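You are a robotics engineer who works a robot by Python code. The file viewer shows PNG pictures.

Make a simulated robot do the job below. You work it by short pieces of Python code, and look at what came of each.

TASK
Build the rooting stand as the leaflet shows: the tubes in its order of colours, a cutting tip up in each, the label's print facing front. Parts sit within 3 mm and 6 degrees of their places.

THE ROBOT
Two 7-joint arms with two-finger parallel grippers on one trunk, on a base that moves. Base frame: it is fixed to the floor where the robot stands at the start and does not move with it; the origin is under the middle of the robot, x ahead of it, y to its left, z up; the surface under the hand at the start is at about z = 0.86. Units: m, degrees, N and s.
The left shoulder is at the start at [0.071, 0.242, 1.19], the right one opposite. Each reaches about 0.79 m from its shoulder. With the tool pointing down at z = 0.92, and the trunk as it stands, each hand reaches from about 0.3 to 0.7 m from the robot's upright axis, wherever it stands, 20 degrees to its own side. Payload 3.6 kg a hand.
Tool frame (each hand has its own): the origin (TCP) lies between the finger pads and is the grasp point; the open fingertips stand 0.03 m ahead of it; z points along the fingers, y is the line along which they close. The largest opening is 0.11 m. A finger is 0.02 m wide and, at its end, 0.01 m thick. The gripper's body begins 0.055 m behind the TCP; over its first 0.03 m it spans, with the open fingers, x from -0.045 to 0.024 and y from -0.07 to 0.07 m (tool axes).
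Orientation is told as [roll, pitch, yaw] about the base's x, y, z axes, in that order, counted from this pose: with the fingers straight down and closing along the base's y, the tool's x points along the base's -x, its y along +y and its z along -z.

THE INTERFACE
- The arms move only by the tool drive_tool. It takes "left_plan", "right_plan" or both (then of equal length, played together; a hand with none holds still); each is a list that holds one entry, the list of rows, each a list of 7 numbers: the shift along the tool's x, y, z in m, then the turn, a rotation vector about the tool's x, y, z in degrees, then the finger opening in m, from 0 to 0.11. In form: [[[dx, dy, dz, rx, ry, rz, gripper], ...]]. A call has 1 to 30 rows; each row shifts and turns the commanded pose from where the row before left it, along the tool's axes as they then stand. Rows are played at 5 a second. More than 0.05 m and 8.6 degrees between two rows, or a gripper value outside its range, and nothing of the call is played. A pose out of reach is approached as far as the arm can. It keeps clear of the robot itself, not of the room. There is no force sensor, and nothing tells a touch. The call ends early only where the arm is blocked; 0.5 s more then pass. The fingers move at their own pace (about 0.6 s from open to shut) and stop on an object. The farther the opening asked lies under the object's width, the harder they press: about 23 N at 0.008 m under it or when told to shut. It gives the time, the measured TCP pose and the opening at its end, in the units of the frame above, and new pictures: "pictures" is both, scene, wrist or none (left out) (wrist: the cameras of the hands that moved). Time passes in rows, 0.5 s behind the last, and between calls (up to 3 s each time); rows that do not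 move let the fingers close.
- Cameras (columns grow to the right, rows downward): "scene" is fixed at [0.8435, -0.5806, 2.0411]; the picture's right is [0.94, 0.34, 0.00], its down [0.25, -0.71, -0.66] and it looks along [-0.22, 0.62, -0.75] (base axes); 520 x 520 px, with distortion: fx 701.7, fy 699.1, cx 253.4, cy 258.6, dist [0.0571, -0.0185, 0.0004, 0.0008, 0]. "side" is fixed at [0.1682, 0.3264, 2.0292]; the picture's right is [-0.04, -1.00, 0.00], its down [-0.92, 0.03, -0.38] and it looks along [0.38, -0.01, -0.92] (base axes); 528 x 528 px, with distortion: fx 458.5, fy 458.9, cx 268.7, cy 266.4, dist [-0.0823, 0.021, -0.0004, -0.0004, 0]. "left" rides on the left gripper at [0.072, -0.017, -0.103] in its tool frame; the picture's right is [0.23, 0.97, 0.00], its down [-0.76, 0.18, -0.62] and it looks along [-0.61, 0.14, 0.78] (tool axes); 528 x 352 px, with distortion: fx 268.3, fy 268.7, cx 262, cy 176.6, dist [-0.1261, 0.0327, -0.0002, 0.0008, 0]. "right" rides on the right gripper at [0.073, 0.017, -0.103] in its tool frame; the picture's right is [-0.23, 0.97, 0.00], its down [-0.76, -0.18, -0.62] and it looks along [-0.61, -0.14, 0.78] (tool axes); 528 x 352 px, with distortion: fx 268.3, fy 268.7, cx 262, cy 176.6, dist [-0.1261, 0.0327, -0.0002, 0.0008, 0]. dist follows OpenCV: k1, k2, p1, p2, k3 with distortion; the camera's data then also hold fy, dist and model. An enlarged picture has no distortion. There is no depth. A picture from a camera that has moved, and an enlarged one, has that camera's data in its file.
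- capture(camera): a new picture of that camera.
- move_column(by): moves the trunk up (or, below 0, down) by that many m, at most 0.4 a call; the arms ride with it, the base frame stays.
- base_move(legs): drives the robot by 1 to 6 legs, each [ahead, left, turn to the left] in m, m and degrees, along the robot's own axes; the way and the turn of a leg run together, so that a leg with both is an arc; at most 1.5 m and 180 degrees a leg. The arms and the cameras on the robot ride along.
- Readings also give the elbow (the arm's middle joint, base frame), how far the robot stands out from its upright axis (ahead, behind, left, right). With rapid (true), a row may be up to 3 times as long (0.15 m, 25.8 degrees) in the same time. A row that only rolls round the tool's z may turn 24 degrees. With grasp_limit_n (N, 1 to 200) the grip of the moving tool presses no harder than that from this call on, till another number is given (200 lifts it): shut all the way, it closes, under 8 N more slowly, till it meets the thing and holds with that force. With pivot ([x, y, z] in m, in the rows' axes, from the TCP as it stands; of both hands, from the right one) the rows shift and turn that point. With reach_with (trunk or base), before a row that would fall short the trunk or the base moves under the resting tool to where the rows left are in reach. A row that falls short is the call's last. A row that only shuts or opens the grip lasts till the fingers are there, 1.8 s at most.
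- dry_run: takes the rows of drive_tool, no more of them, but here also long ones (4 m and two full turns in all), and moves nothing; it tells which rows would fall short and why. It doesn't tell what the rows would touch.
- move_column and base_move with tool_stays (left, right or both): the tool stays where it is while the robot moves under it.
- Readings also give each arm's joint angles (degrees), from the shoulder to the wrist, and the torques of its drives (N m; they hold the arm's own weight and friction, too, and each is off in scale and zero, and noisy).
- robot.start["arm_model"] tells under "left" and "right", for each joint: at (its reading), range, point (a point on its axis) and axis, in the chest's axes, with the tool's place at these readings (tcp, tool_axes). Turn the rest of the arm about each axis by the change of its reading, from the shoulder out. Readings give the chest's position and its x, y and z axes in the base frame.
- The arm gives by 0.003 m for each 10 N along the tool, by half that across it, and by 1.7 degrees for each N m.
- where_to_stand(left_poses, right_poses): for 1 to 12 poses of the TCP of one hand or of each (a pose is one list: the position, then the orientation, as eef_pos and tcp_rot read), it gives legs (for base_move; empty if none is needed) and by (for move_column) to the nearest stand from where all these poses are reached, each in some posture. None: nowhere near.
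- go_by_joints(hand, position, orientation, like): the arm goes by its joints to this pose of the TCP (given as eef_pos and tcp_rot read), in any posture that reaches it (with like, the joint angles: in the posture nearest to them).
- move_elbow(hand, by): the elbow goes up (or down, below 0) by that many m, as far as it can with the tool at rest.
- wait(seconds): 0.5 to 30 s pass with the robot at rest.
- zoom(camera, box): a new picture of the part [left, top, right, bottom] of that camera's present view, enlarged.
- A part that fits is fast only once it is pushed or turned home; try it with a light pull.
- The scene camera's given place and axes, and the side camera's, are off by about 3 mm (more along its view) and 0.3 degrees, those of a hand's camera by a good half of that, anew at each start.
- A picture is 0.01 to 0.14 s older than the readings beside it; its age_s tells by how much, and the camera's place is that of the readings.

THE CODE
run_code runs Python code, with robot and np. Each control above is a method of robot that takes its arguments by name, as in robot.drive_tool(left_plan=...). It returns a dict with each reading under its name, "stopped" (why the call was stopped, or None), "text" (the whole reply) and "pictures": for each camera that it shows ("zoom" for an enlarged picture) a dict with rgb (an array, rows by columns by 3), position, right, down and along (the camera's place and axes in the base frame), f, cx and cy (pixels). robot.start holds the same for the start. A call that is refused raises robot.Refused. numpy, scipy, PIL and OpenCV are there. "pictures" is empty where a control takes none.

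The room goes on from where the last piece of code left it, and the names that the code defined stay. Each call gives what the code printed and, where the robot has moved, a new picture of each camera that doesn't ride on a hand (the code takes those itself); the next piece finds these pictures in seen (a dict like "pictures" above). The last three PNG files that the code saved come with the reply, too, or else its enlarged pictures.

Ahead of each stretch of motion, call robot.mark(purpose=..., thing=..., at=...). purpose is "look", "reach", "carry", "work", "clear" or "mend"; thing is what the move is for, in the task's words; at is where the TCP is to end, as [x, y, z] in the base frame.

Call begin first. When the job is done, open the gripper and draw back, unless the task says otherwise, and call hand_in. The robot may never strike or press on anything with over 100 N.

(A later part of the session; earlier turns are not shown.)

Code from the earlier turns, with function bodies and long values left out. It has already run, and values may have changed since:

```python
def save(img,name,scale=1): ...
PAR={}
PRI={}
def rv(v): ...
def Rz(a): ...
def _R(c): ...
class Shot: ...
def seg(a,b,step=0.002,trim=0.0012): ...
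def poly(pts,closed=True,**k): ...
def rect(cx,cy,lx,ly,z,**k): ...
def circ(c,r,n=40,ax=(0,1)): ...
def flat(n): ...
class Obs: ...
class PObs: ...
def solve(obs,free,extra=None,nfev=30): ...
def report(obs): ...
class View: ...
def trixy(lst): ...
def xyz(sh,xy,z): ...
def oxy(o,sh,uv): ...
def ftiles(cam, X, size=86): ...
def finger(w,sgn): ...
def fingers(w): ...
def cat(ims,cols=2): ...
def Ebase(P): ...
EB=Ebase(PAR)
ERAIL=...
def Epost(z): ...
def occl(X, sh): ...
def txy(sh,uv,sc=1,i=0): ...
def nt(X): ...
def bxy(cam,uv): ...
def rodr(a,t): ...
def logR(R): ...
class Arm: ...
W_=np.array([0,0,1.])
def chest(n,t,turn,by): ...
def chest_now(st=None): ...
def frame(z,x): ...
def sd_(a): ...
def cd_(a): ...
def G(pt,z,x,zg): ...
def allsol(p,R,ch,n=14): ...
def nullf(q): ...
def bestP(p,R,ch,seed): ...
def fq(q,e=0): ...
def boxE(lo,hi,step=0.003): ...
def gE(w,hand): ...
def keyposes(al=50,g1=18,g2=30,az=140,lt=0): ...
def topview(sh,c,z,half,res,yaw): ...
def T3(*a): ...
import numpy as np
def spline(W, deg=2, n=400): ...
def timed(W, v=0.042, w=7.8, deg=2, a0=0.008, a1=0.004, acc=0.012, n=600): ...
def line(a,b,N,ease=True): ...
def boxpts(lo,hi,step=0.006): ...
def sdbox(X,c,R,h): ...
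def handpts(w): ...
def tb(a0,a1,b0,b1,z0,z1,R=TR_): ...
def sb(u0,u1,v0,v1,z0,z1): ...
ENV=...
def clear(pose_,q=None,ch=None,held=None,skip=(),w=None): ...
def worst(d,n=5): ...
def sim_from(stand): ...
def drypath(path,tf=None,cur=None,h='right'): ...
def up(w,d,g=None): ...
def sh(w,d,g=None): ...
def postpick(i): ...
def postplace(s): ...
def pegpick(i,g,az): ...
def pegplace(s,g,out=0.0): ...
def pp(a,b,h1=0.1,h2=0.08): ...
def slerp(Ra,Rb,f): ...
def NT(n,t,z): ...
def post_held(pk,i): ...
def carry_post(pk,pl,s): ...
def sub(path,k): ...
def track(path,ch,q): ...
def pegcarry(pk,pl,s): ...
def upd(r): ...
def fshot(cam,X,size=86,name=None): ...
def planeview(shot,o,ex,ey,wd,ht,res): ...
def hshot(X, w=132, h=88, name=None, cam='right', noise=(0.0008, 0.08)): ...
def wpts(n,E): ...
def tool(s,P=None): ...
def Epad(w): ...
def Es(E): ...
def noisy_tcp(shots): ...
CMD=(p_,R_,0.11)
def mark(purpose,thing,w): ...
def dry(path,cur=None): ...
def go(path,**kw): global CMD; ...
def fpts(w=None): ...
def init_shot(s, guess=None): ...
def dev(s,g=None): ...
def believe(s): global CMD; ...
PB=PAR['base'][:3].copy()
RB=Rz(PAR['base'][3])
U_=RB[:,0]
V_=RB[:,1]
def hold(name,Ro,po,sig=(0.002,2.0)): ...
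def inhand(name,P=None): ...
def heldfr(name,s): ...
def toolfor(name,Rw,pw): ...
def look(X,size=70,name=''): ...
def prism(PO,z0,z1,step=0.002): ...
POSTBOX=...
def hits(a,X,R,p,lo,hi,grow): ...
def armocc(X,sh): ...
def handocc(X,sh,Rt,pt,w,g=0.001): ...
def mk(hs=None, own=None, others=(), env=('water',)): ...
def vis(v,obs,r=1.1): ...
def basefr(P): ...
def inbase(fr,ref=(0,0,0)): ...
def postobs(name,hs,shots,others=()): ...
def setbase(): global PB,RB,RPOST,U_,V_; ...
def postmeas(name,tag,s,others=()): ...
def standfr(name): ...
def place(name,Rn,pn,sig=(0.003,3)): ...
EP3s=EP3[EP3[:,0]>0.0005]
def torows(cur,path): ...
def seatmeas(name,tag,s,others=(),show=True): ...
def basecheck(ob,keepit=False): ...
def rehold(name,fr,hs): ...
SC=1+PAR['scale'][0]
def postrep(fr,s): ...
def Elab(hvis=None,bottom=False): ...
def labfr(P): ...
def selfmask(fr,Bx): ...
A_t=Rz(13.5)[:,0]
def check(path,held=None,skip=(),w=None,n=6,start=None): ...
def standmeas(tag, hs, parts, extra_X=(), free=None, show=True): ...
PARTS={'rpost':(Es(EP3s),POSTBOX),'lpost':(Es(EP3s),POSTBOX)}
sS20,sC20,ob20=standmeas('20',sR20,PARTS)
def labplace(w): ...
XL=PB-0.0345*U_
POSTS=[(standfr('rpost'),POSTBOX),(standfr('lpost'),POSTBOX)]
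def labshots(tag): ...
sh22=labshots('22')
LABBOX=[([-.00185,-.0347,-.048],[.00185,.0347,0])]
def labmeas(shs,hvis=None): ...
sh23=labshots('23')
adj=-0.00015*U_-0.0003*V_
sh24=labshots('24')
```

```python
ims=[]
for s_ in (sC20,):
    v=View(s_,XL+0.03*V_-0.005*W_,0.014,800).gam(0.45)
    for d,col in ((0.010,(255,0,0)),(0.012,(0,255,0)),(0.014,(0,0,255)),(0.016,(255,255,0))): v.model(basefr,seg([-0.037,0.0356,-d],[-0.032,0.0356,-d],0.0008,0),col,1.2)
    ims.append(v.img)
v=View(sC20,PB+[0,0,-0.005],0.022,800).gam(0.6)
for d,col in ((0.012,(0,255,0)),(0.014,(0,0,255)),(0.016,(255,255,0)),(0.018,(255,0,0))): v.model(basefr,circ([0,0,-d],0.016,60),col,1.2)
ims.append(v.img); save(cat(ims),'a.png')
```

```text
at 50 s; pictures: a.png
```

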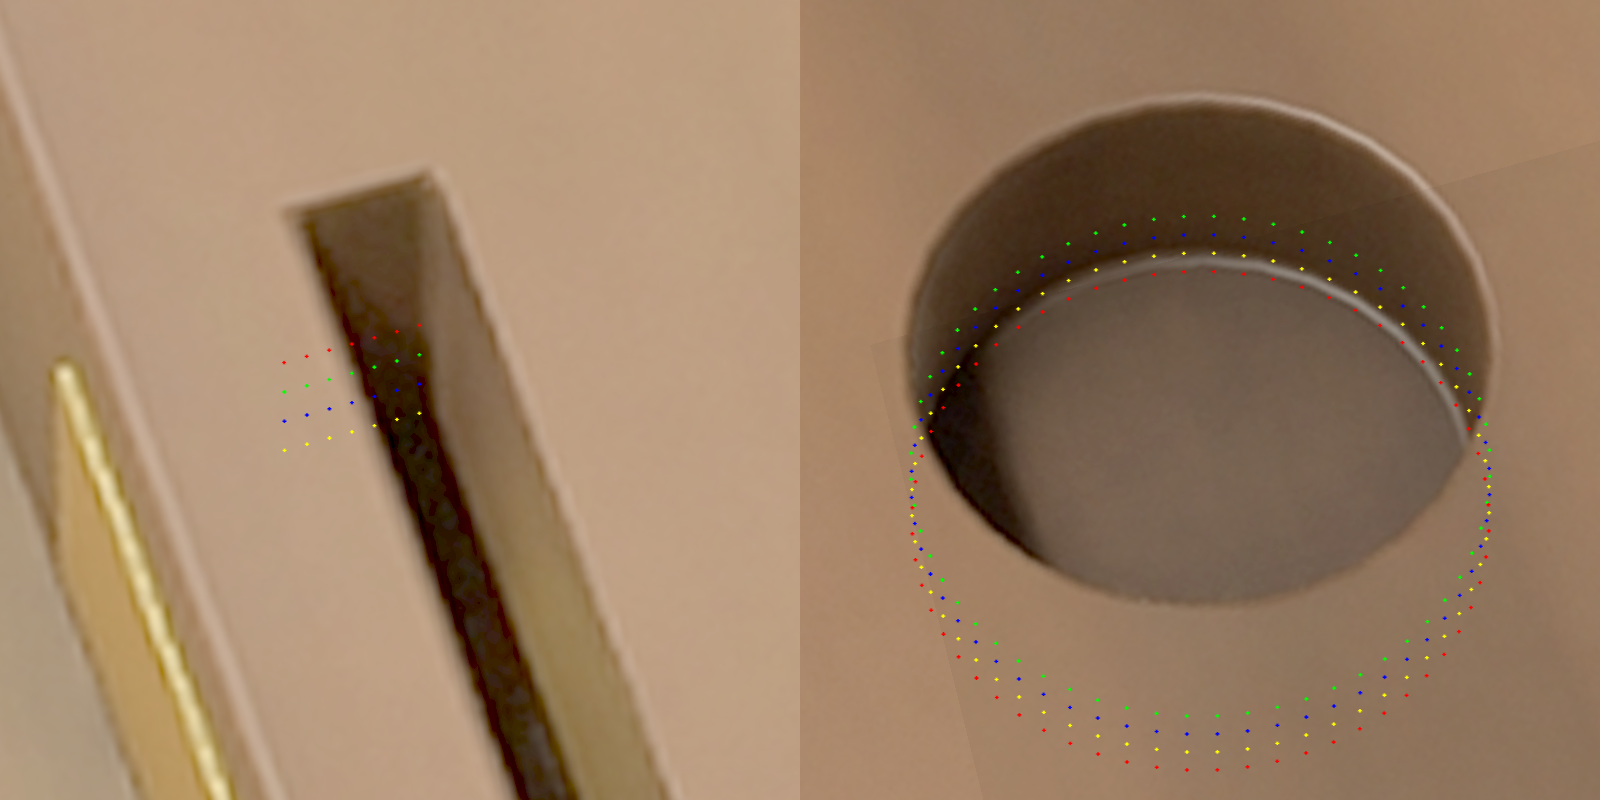

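```python
believe(sh24[0])
go(line(CMD,labplace(-0.0172),3))
sh25=labshots('25'); ob25=labmeas(sh25,0.029)
```

```text
t=51.1 stopped=None w=0.0033 reading-cmd mm [-0.3  0.3  1.8] deg [-0.1   0.14  0.15] q [110.1, 96.4, -113.5, 77.9, -116.6, 93.6, -80.9] tau [3.14, -3.52, 5.14, -0.13, -0.2, -0.14, 0.05] chest z 1.1891
R25       label      n= 51 med|e|=0.18 in=1.00
C25       label      n= 53 med|e|=0.05 in=0.96
S25       label      n= 52 med|e|=0.04 in=1.00
R25       base       n=145 med|e|=0.08 in=0.98
C25       base       n= 68 med|e|=0.34 in=0.71
S25       base       n=118 med|e|=0.48 in=0.42
true-cmd mm [ 0.33 -0.35  1.78] deg [0.02 0.12 0.11] | in hand [-1.049  -0.3759 -0.4183] [ 0.2703 -0.1334  0.1707] [0.0694 0.0037 0.0479]
label foot uvw [ -0.48  -0.59 -16.18] tilt [-0.03  0.41 -0.03]
at 51 s; pictures: scene, side, a.png
```

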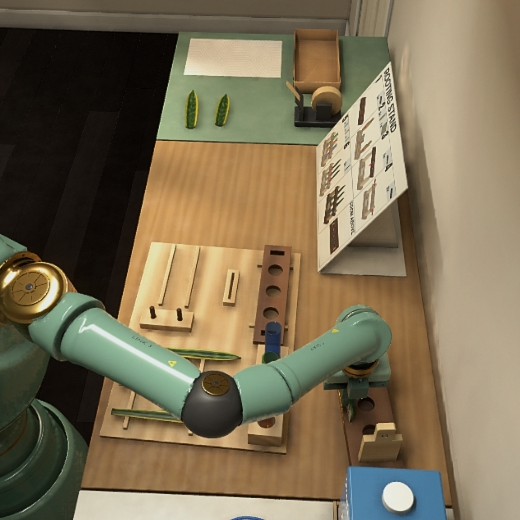

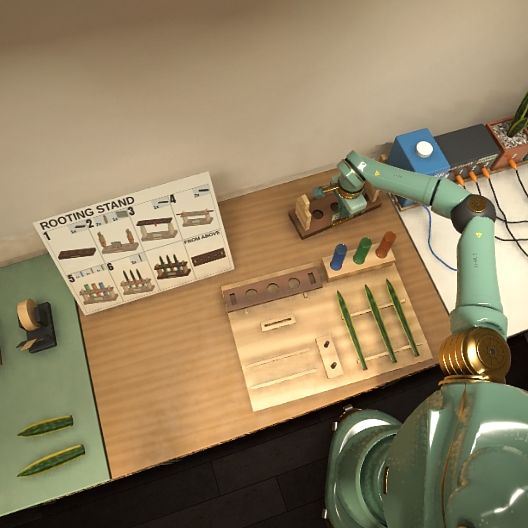

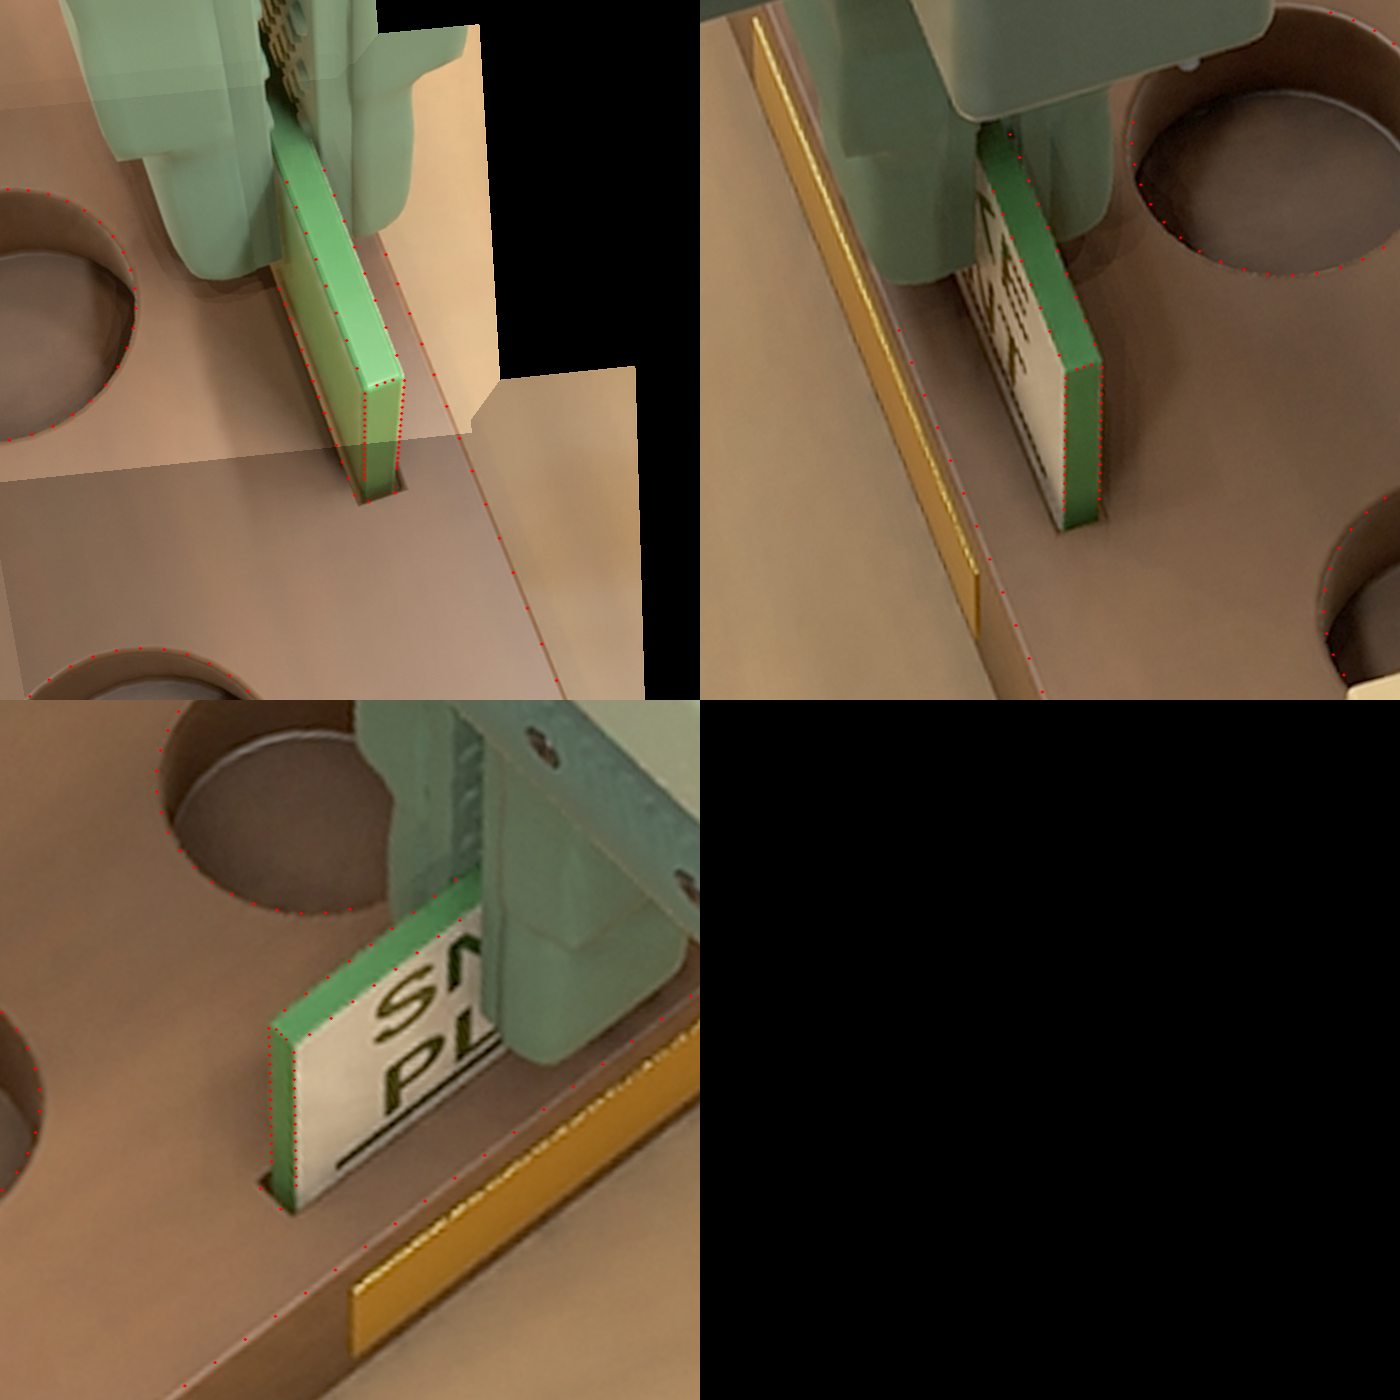

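```python
believe(sh25[0])
ENV['slabel']=sb(-.0365,-.0325,-.035,.035,0,.032)
pk=G(PAR['rail'][:3],-W_,Rz(PAR['rail'][3])[:,1],0.0135)+(0.082,); pre=up(pk,0.035)
c0=(CMD[0],CMD[1],0.02)
Wp=[c0,up(c0,0.04),(c0[0]+0.135*W_-0.01*U_,c0[1],0.04),(NT(0.66,0.08,1.08),slerp(c0[1],pre[1],0.8),0.082),up(pre,0.04),pre]
path=timed(Wp); b=check(path,n=8); print(dry([c0]+path))
if min(v[0] for v in b.values())>0.007:
    mark('clear','label',c0); go([c0])
    mark('reach','top rail',pk); go(path)
```

```text
rows 17 | clear: finger/slabel 8@0, finger/plate 16@0, finger/rail 21@16, cam/lpostt 27@0, finger/blue 36@7, finger/table 37@0, finger/holder 38@16, finger/tray 40@16
   joints: min margin 28 (J5, row 7), max err 0.0000, end [  87   68  -86   94 -126  101  -31] m=38
every row is in reach
t=51.7 stopped=None w=0.0200 reading-cmd mm [ 0.4 -0.1 -3.9] deg [-0.12  0.01  0.04] q [110.0, 96.5, -113.8, 77.9, -116.4, 93.1, -80.7] tau [4.79, -3.18, 6.65, 0.22, -0.24, -0.1, 0.04] chest z 1.1893
t=55.5 stopped=None w=0.0818 reading-cmd mm [-1.1  0.5 -1.2] deg [0.   0.   0.17] q [93.4, 68.3, -94.1, 94.4, -122.4, 97.8, -28.6] tau [10.8, 1.07, 6.98, 0.12, -0.07, -0.25, 0.02] chest z 1.1894
at 56 s; pictures: scene, side
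```

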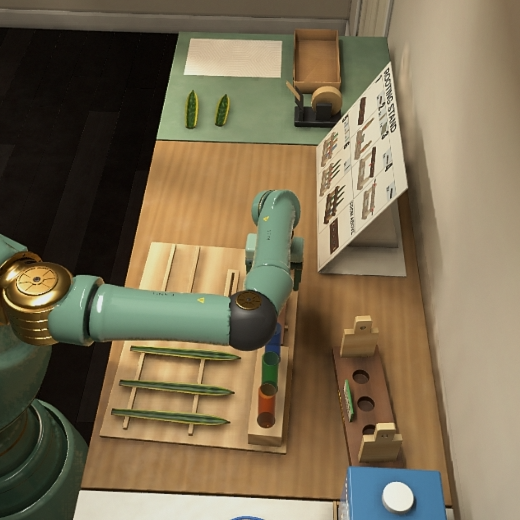

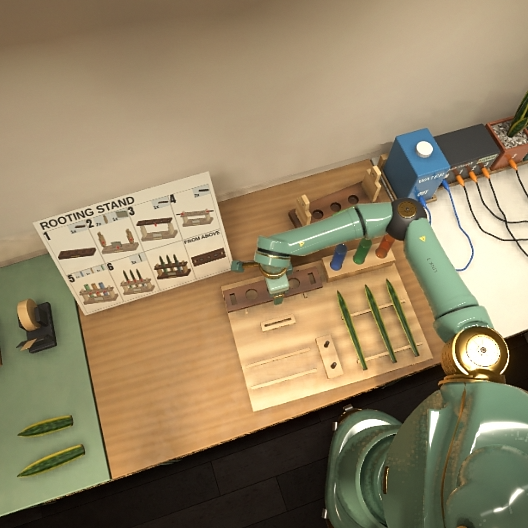

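```python
sR26=hshot(np.vstack([wpts('rail',ERAIL),fpts()]),w=176,h=117,name='R26',noise=(0.001,0.1)); init_shot(sR26)
o26=[Obs(sR26,flat('rail'),Es(ERAIL),name='rail',mask=mk(sR26))]
for rng_ in (0.003,0.0015,0.0007):
    for o in o26: o.search(rng_)
    solve(o26,['n_R26'],noisy_tcp([sR26]))
report(o26); print(dev(sR26))
save(vis(View(sR26,PAR['rail'][:3],0.11,800).gam(),o26).img,'b.png')
place('slabel',np.eye(3),[-0.0345*SC,0,0.0319]); PARTS['slabel']=(Elab(0.029),LABBOX)
sS26,sC26,ob26=standmeas('26',sR26,PARTS)
```

```text
R26       rail       n=178 med|e|=0.08 in=0.93
true-cmd mm [-0.1   0.13 -0.71] deg [-0.02  0.03  0.07]
plate shift uvw mm [-0.69 -0.06  0.03] yaw 0.032
S26       rpost      n=301 med|e|=0.12 in=0.80
S26       lpost      n=234 med|e|=0.16 in=0.95
S26       slabel     n= 39 med|e|=0.17 in=0.82
S26       base       n=193 med|e|=0.10 in=1.00
C26       rpost      n=311 med|e|=0.12 in=0.91
C26       lpost      n=312 med|e|=0.13 in=0.96
C26       slabel     n=103 med|e|=0.06 in=0.94
C26       base       n=265 med|e|=0.10 in=0.98
rpost [ 0.52 -0.27  0.35] [ 0.07 -0.04 -0.78]
lpost [-0.03  0.28  0.43] [-0.03 -0.07  0.08]
slabel [ 0.23 -0.5  -0.16] [-0.21  0.18  0.14]
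at 56 s; pictures: b.png, a.png
```

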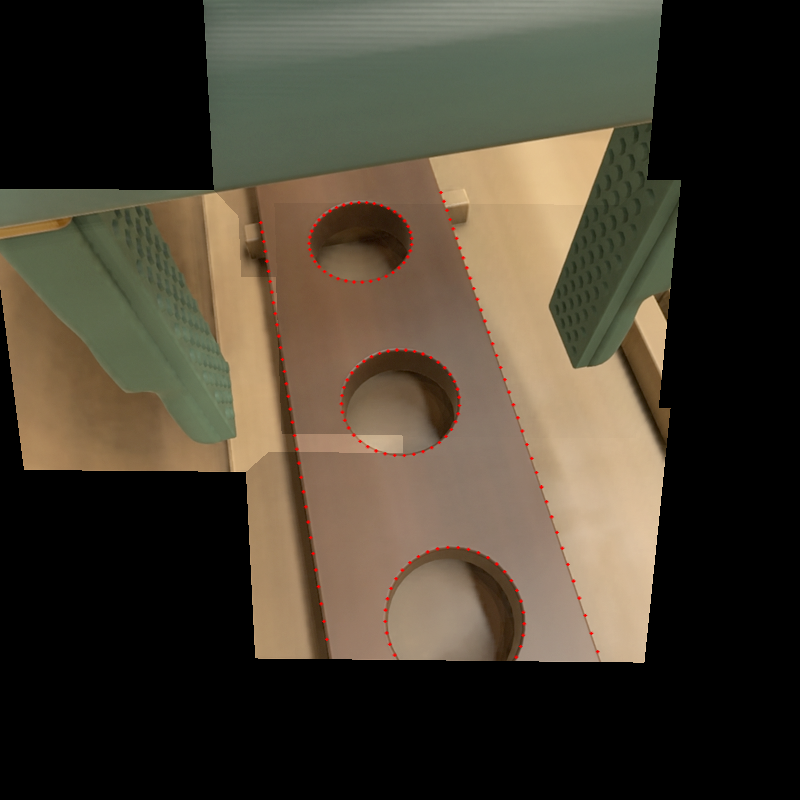

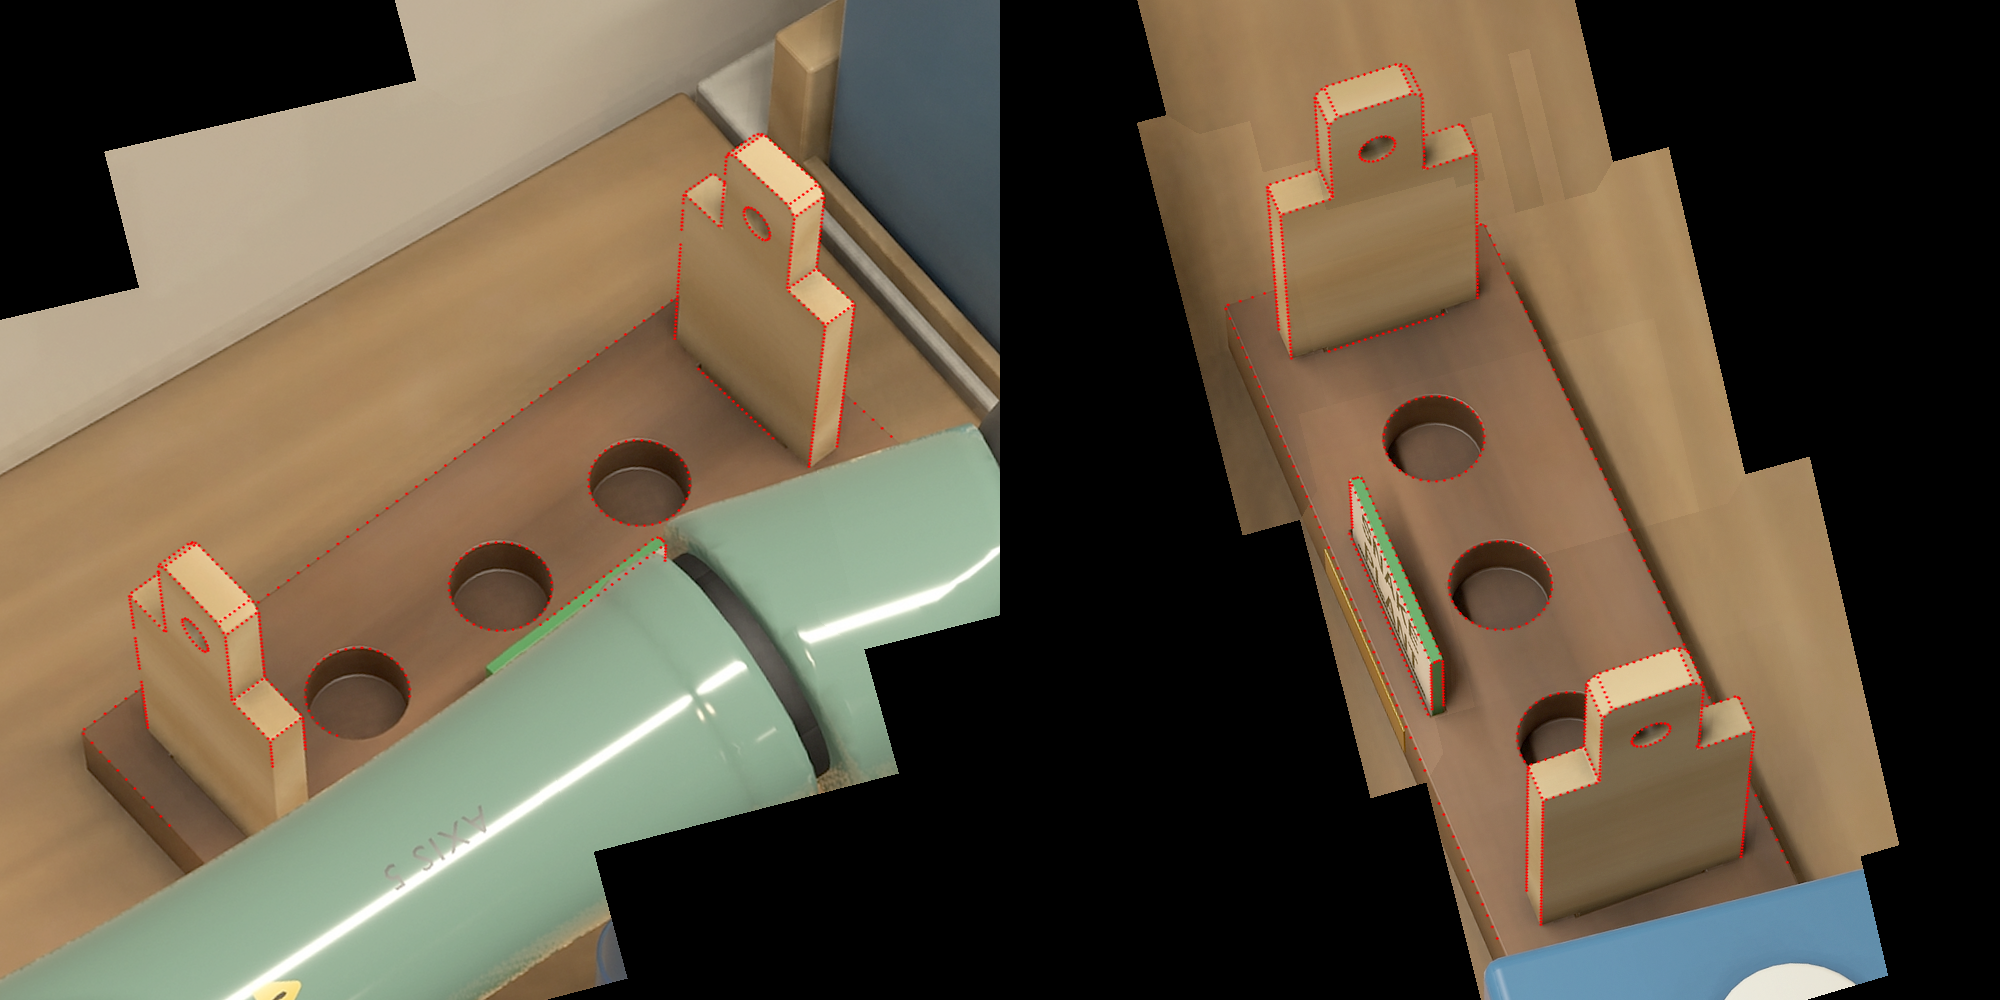

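```python
believe(sR26)
pk=G(PAR['rail'][:3],-W_,Rz(PAR['rail'][3])[:,1],0.0145)+(0.076,); pk=sh(pk,0.0003*A_t)
path=line(CMD,pk,4)+[pk,(pk[0],pk[1],0.0)]
check(path[:5]); go(path)
sR27=hshot(wpts('rail',ERAIL),w=176,h=117,name='R27',noise=(0.001,0.1)); init_shot(sR27)
hold('hr',pk[1].T@Rz(PAR['rail'][3]),pk[1].T@(PAR['rail'][:3]-pk[0]),sig=(0.002,0.4))
fr=heldfr('hr',sR27); o27=[Obs(sR27,fr,Es(ERAIL),name='rail',mask=mk(sR27))]
for rng_ in (0.002,0.001,0.0006):
    for o in o27: o.search(rng_)
    solve(o27,['hr'])
report(o27); print(PAR['hr'][:3]*1e3,np.degrees(PAR['hr'][3:]))
save(vis(View(sR27,PAR['rail'][:3],0.09,800).gam(),o27).img,'a.png')
RAILPTS=boxpts([-.03,-.13,-.012],[.03,.13,0],0.008); Ro,po=inhand('hr')
def railplace(w,tilt=0,dv=0,du=0.0002): return toolfor('hr',rodr(U_,np.radians(tilt))@RB,PB+du*U_+dv*V_+(w+0.012)*W_)+(0.0,)
hv=railplace(0.128,-0.0)
Wp=[CMD,up(CMD,0.04),up(CMD,0.13),(NT(0.68,0.07,1.09),slerp(CMD[1],hv[1],0.4),0.0),(hv[0]+0.05*W_,hv[1],0.0),up(hv,0.015),hv]
path=timed(Wp,a0=0.006,a1=0.003)
check(path,held=RAILPTS@Ro.T+po,skip=('rail','tray','table'),w=0.06,n=10); print(dry(path+[railplace(0.08)]))
```

```text
rows 5 | clear: finger/tray 6@3, finger/rail 8@3, finger/table 12@3, finger/holder 29@3, arm/blue 66@4, body/rail 69@3
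   joints: min margin 42 (J5, row 0), max err 0.0000, end [  89   67  -94   92 -122   92  -27] m=42
t=57.9 stopped=None w=0.0596 reading-cmd mm [ 1.   0.5 -0.2] deg [-0.13 -0.34 -0.33] q [88.7, 67.2, -94.2, 92.7, -122.3, 92.3, -26.1] tau [12.17, 1.87, 7.07, 0.38, -0.18, -0.19, 0.0] chest z 1.1894
R27       rail       n=124 med|e|=0.09 in=0.97
[-0.0914  0.273  -1.6755] [-0.3248  0.2236 -0.3909]
rows 18 | clear: held/rpostt 7@17, held/lpostt 7@17, held/tubeblock 18@1, held/blue 24@6, held/leaf1 32@0, finger/holder 38@0, held/rpost 47@17, held/lpost 47@17, held/holder 48@0, held/green 57@8
   joints: min margin 18 (J5, row 13), max err 0.0000, end [ 109   91  -93   66 -135  121 -100] m=28
every row is in reach
at 58 s; pictures: scene, side, a.png
```

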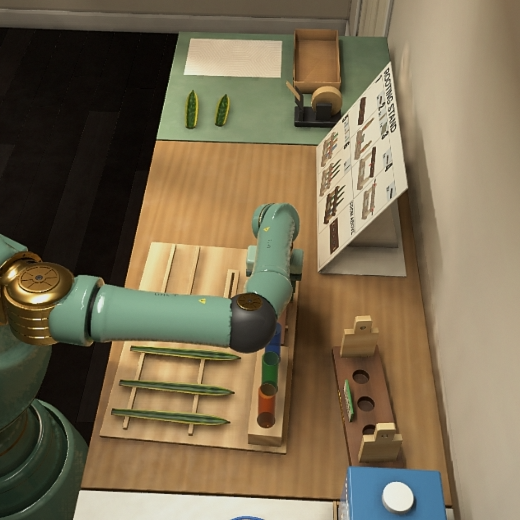

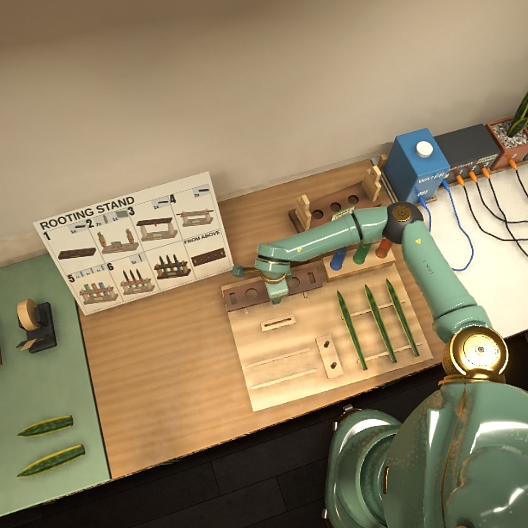

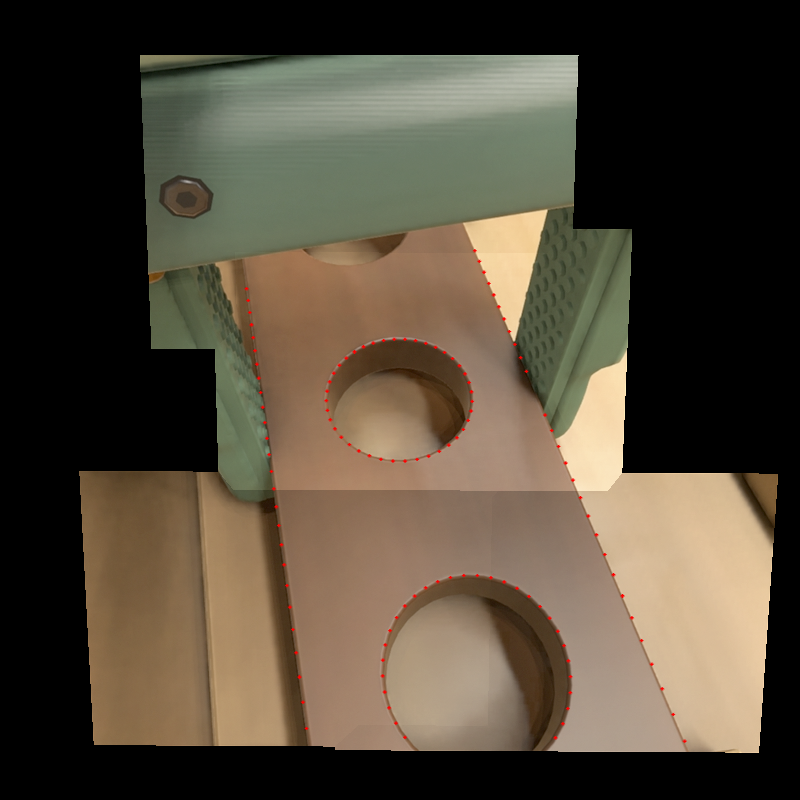

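```python
hv=railplace(0.131,-1.0)
Wp=[CMD,up(CMD,0.04),up(CMD,0.13),(NT(0.68,0.07,1.095),slerp(CMD[1],hv[1],0.4),0.0),(hv[0]+0.05*W_,hv[1],0.0),up(hv,0.015),hv]
path=timed(Wp,a0=0.006,a1=0.003)
mark('carry','top rail',railplace(0.08)); go(path); ENV.pop('rail')
RAILBOX=[([-.03,-.13,-.012],[-.0162,.13,0]),([.0162,-.13,-.012],[.03,.13,0])]+[([-.03,a,-.012],[.03,b,0]) for a,b in [(-.13,-.1148),(-.1012,-.0742),(-.0418,-.0162),(.0162,.0418),(.0742,.1012),(.1148,.13)]]
RAILALL=[([-.03,-.13,-.012],[.03,.13,0])]
def railshots(tag):
    a,b=look([PB+v*V_+0.12*W_ for v in (-0.105,0,0.105)]+[PB+v*V_+0.03*W_ for v in (-0.08,0.08)],name=tag); Ro,po=inhand('hr')
    h=hshot(np.vstack([wpts('base',EB),(ERAIL[:,:3]@Ro.T+po)@CMD[1].T+CMD[0]]),w=176,h=117,name='R'+tag,noise=(0.001,0.1)); init_shot(h); return h,b,a
sh28=railshots('28'); fr=heldfr('hr',sh28[0])
save(cat([View(s_,PB+0.11*W_,0.15,900).gam().model(fr,Es(ERAIL),r=0.8).img for s_ in sh28[1:]]),'a.png'); save(sh28[0].full['rgb'],'b.png',2)
```

```text
t=61.8 stopped=None w=0.0596 reading-cmd mm [-1.7  1.5  0.3] deg [-0.1   0.05 -0.47] q [118.8, 90.4, -101.4, 66.7, -137.4, 123.2, -100.3] tau [6.28, -6.5, 6.25, 0.45, -0.13, -0.24, 0.08] chest z 1.1883
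at 62 s; pictures: scene, side, a.png, b.png
```

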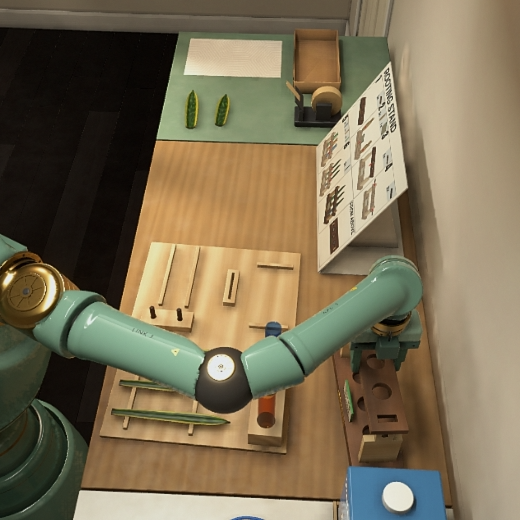

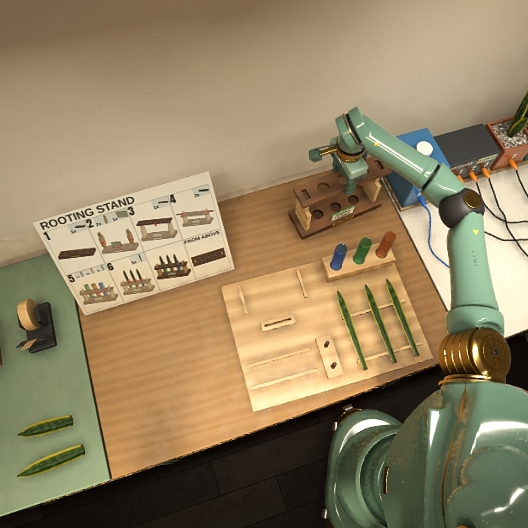

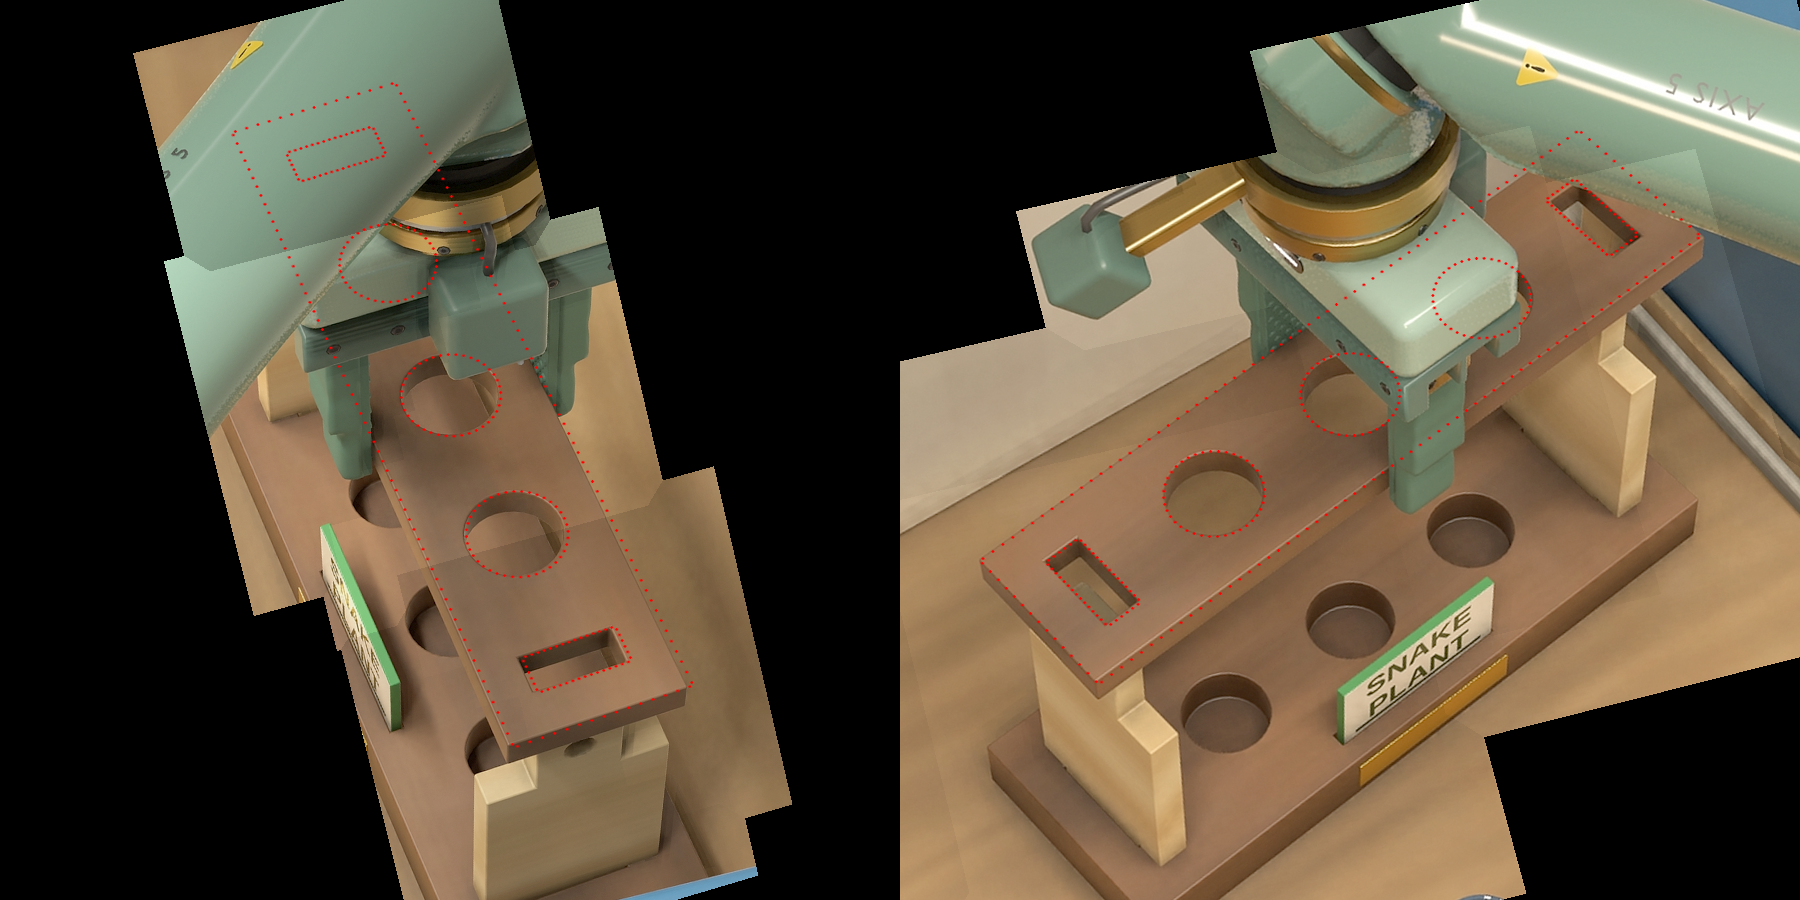

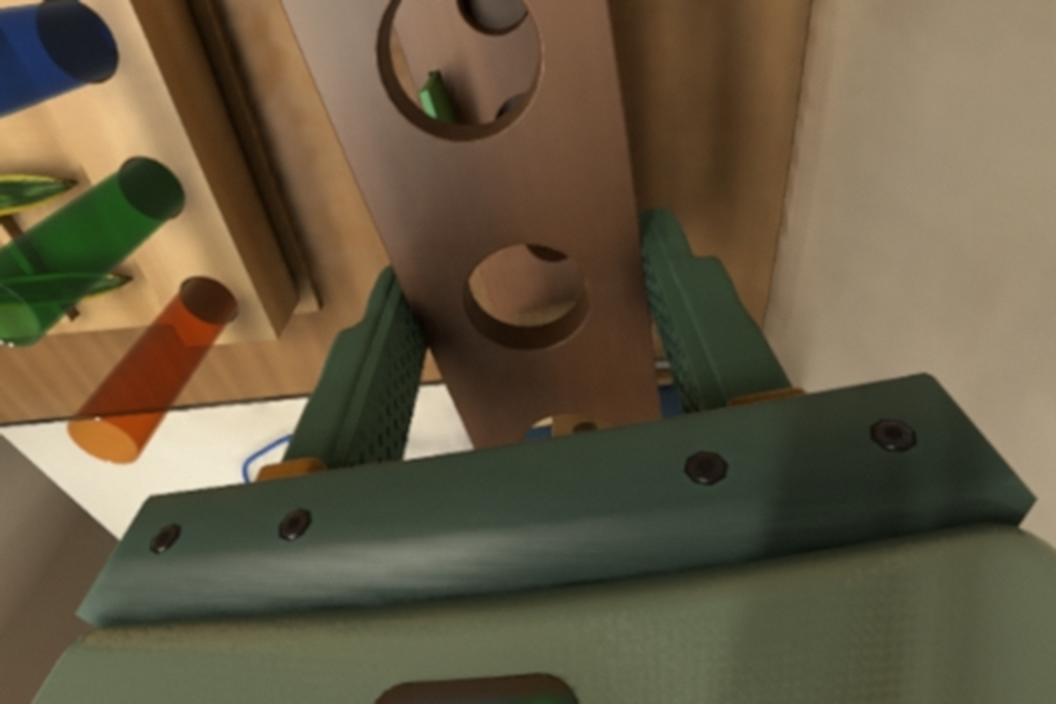

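```python
ER3=np.vstack([ERAIL,rect(0,0,0.06,0.26,-0.012,step=0.004)]+[seg([a*.03,b*.13,-0.012],[a*.03,b*.13,0],0.0015) for a in (1,-1) for b in (1,-1)])
LABS=[(standfr('slabel'),LABBOX)]
def railmeas(shs,posts=True):
    h=shs[0]; fr=heldfr('hr',h); ob=[]; obb=[]
    for s_ in shs: ob.append(Obs(s_,fr,Es(ER3),name='rail',mask=mk(h,(fr,RAILALL),POSTS)))
    for s_ in shs[1:]:
        obb.append(Obs(s_,basefr,Es(EB),name='base',mask=mk(h,None,POSTS+LABS+[(fr,RAILALL)])))
        for n in ('rpost','lpost'): obb.append(Obs(s_,standfr(n),Es(EP3s),name=n,mask=mk(h,(standfr(n),POSTBOX),[(fr,RAILALL)]+LABS)))
    PRI['base']=(PAR['base'].copy(),np.array([.002,.002,.00005,1]))
    for n in ('rpost','lpost'): PRI[n]=(PAR[n].copy(),np.array([0.0005,0.0005,0.0001,0.01,0.002,0.01]))
    for rng_ in (0.003,0.0015,0.0008,0.0005):
        for o in ob+obb: o.search(rng_ if o in ob else min(rng_,0.0015),thr=1.5)
        solve(ob+obb,[h.key,'hr']+(['base','rpost','lpost'] if posts and rng_<0.001 else []),noisy_tcp([h]),nfev=10)
    setbase(); report(ob+obb); print(dev(h),'| in hand',PAR['hr'][:3]*1e3,np.degrees(PAR['hr'][3:])); print('base',PAR['base'])
    R,p=inbase(fr,(0,0,-0.012)); print('rail underside uvw',(p*1e3).round(2),'tilt',np.degrees(logR(R)).round(2))
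    for n,s in (('lpost',1),('rpost',-1)):
        a=inbase(fr,(0,s*0.108*SC,-0.012))[1]; b=inbase(standfr(n),(0.12*SC,0,0))[1]; print(n,(PAR[n][:3]*1e3).round(2),np.degrees(PAR[n][3:]).round(2),'slot - tenon top',((a-b)*1e3).round(2))
    save(cat([vis(View(s_,PB+0.11*W_+d*V_,0.05,700).gam(),ob+obb,0.8).img for s_,d in ((shs[2],0.108),(shs[2],-0.108),(shs[1],-0.108))]+[vis(View(h,PB+0.12*W_+0.02*V_,0.06,700).gam(),ob).img]),'a.png')
    return ob+obb
PRI['hr']=(np.zeros(6),np.array([0.002]*3+[np.radians(0.6)]*3))
ob28=railmeas(sh28)
```

```text
R28       rail       n=125 med|e|=0.13 in=0.96
C28       rail       n=249 med|e|=0.16 in=0.89
S28       rail       n=280 med|e|=0.17 in=0.93
C28       base       n=132 med|e|=0.12 in=0.87
C28       rpost      n=191 med|e|=0.11 in=0.99
C28       lpost      n=  6 med|e|=0.05 in=1.00
S28       base       n=258 med|e|=0.11 in=0.97
S28       rpost      n=126 med|e|=0.06 in=1.00
S28       lpost      n=163 med|e|=0.08 in=1.00
true-cmd mm [-0.64  0.14  0.87] deg [-0.06  0.1  -0.5 ] | in hand [-0.268   0.2773 -1.4118] [ 0.4957  0.1516 -0.3346]
base [ 0.8261  0.1053  0.8836 22.7827]
rail underside uvw [ -0.63  -0.05 131.63] tilt [-1.08  0.94 -0.59]
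lpost [0.26 0.35 0.41] [ 0.03 -0.13 -0.25] slot - tenon top [ 0.48 -0.36  9.5 ]
rpost [0.35 0.1  0.37] [ 0.17 -0.09 -0.42] slot - tenon top [-1.87  0.22 13.63]
at 62 s; pictures: a.png
```

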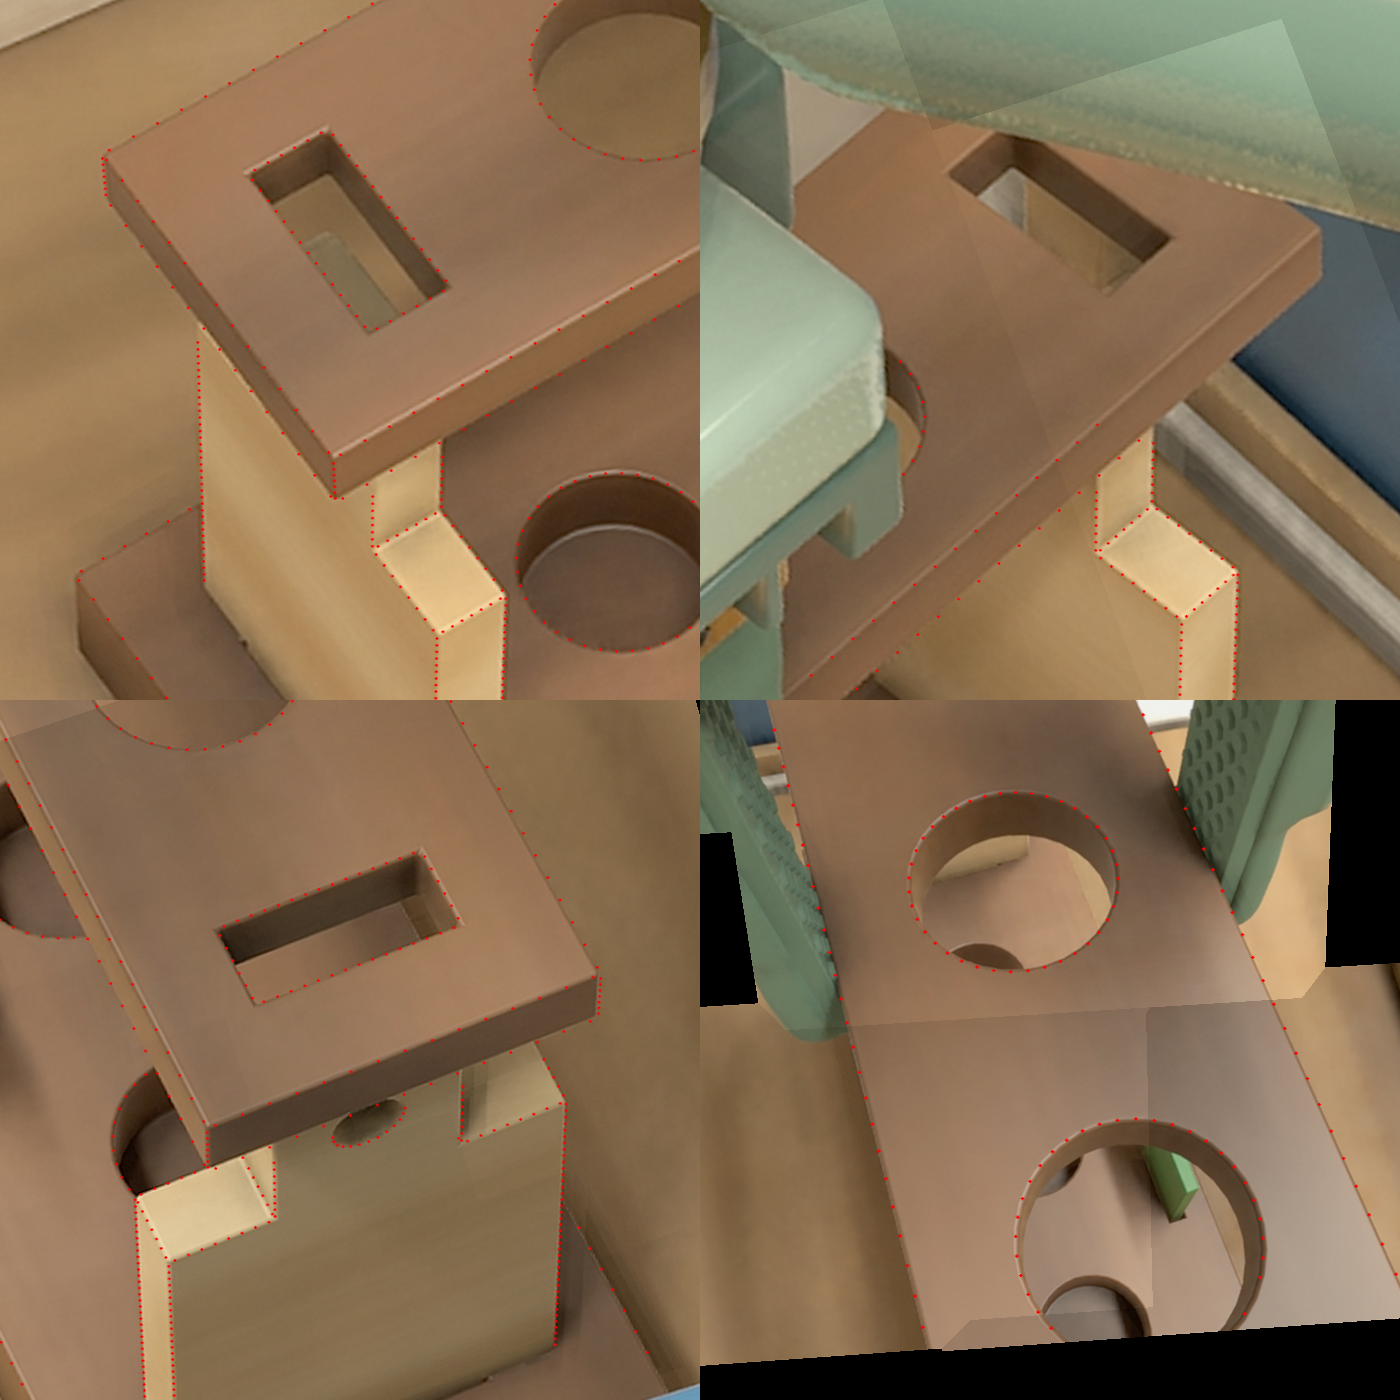

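```python
PRI['hr']=(np.zeros(6),np.array([0.002,0.0004,0.002,np.radians(0.15),np.radians(0.6),np.radians(0.3)]))
solve(ob28,['n_R28','hr'],noisy_tcp([sh28[0]])); print(dev(sh28[0]),PAR['hr'][:3]*1e3,np.degrees(PAR['hr'][3:]))
def partial(s,f):
    # believe only a share of the measured deviation: part of it is lag that the next move takes out
    global CMD
    R,p=tool(s); CMD=(CMD[0]+f*(p-CMD[0]),slerp(CMD[1],R,f),CMD[2])
partial(sh28[0],0.7)
go(line(CMD,railplace(0.1245,-1.0,dv=0.0002),2))
sh29=railshots('29'); ob29=railmeas(sh29)
```

```text
true-cmd mm [-0.58  0.12  0.81] deg [-0.08  0.13 -0.5 ] [-0.2419  0.2688 -1.4751] [ 0.1647  0.1326 -0.3156]
t=62.7 stopped=None w=0.0596 reading-cmd mm [-0.4 -0.7 -1. ] deg [-0.03 -0.37  0.04] q [118.1, 91.3, -101.8, 68.1, -136.1, 120.5, -98.7] tau [6.01, -5.49, 6.3, 0.25, -0.06, -0.22, 0.12] chest z 1.1883
R29       rail       n=126 med|e|=0.14 in=0.94
C29       rail       n=249 med|e|=0.18 in=0.90
S29       rail       n=279 med|e|=0.16 in=0.94
C29       base       n=136 med|e|=0.12 in=0.82
C29       rpost      n=162 med|e|=0.10 in=1.00
C29       lpost      n=  3 med|e|=0.06 in=1.00
S29       base       n=251 med|e|=0.12 in=0.97
S29       rpost      n=122 med|e|=0.07 in=1.00
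S29       lpost      n=153 med|e|=0.10 in=1.00
true-cmd mm [ 0.53 -1.14 -0.32] deg [-0.06 -0.33 -0.01] | in hand [-0.2781  0.2732 -1.3688] [ 0.1656  0.0595 -0.2906]
base [ 0.8261  0.1053  0.8836 22.7833]
rail underside uvw [  0.35  -1.37 124.1 ] tilt [-1.26 -0.28 -0.04]
lpost [0.25 0.38 0.4 ] [ 0.05 -0.16 -0.25] slot - tenon top [ 0.52 -1.68  1.67]
rpost [0.33 0.18 0.38] [ 0.21 -0.1  -0.37] slot - tenon top [ 0.15 -1.09  6.41]
at 63 s; pictures: scene, side, a.png
```

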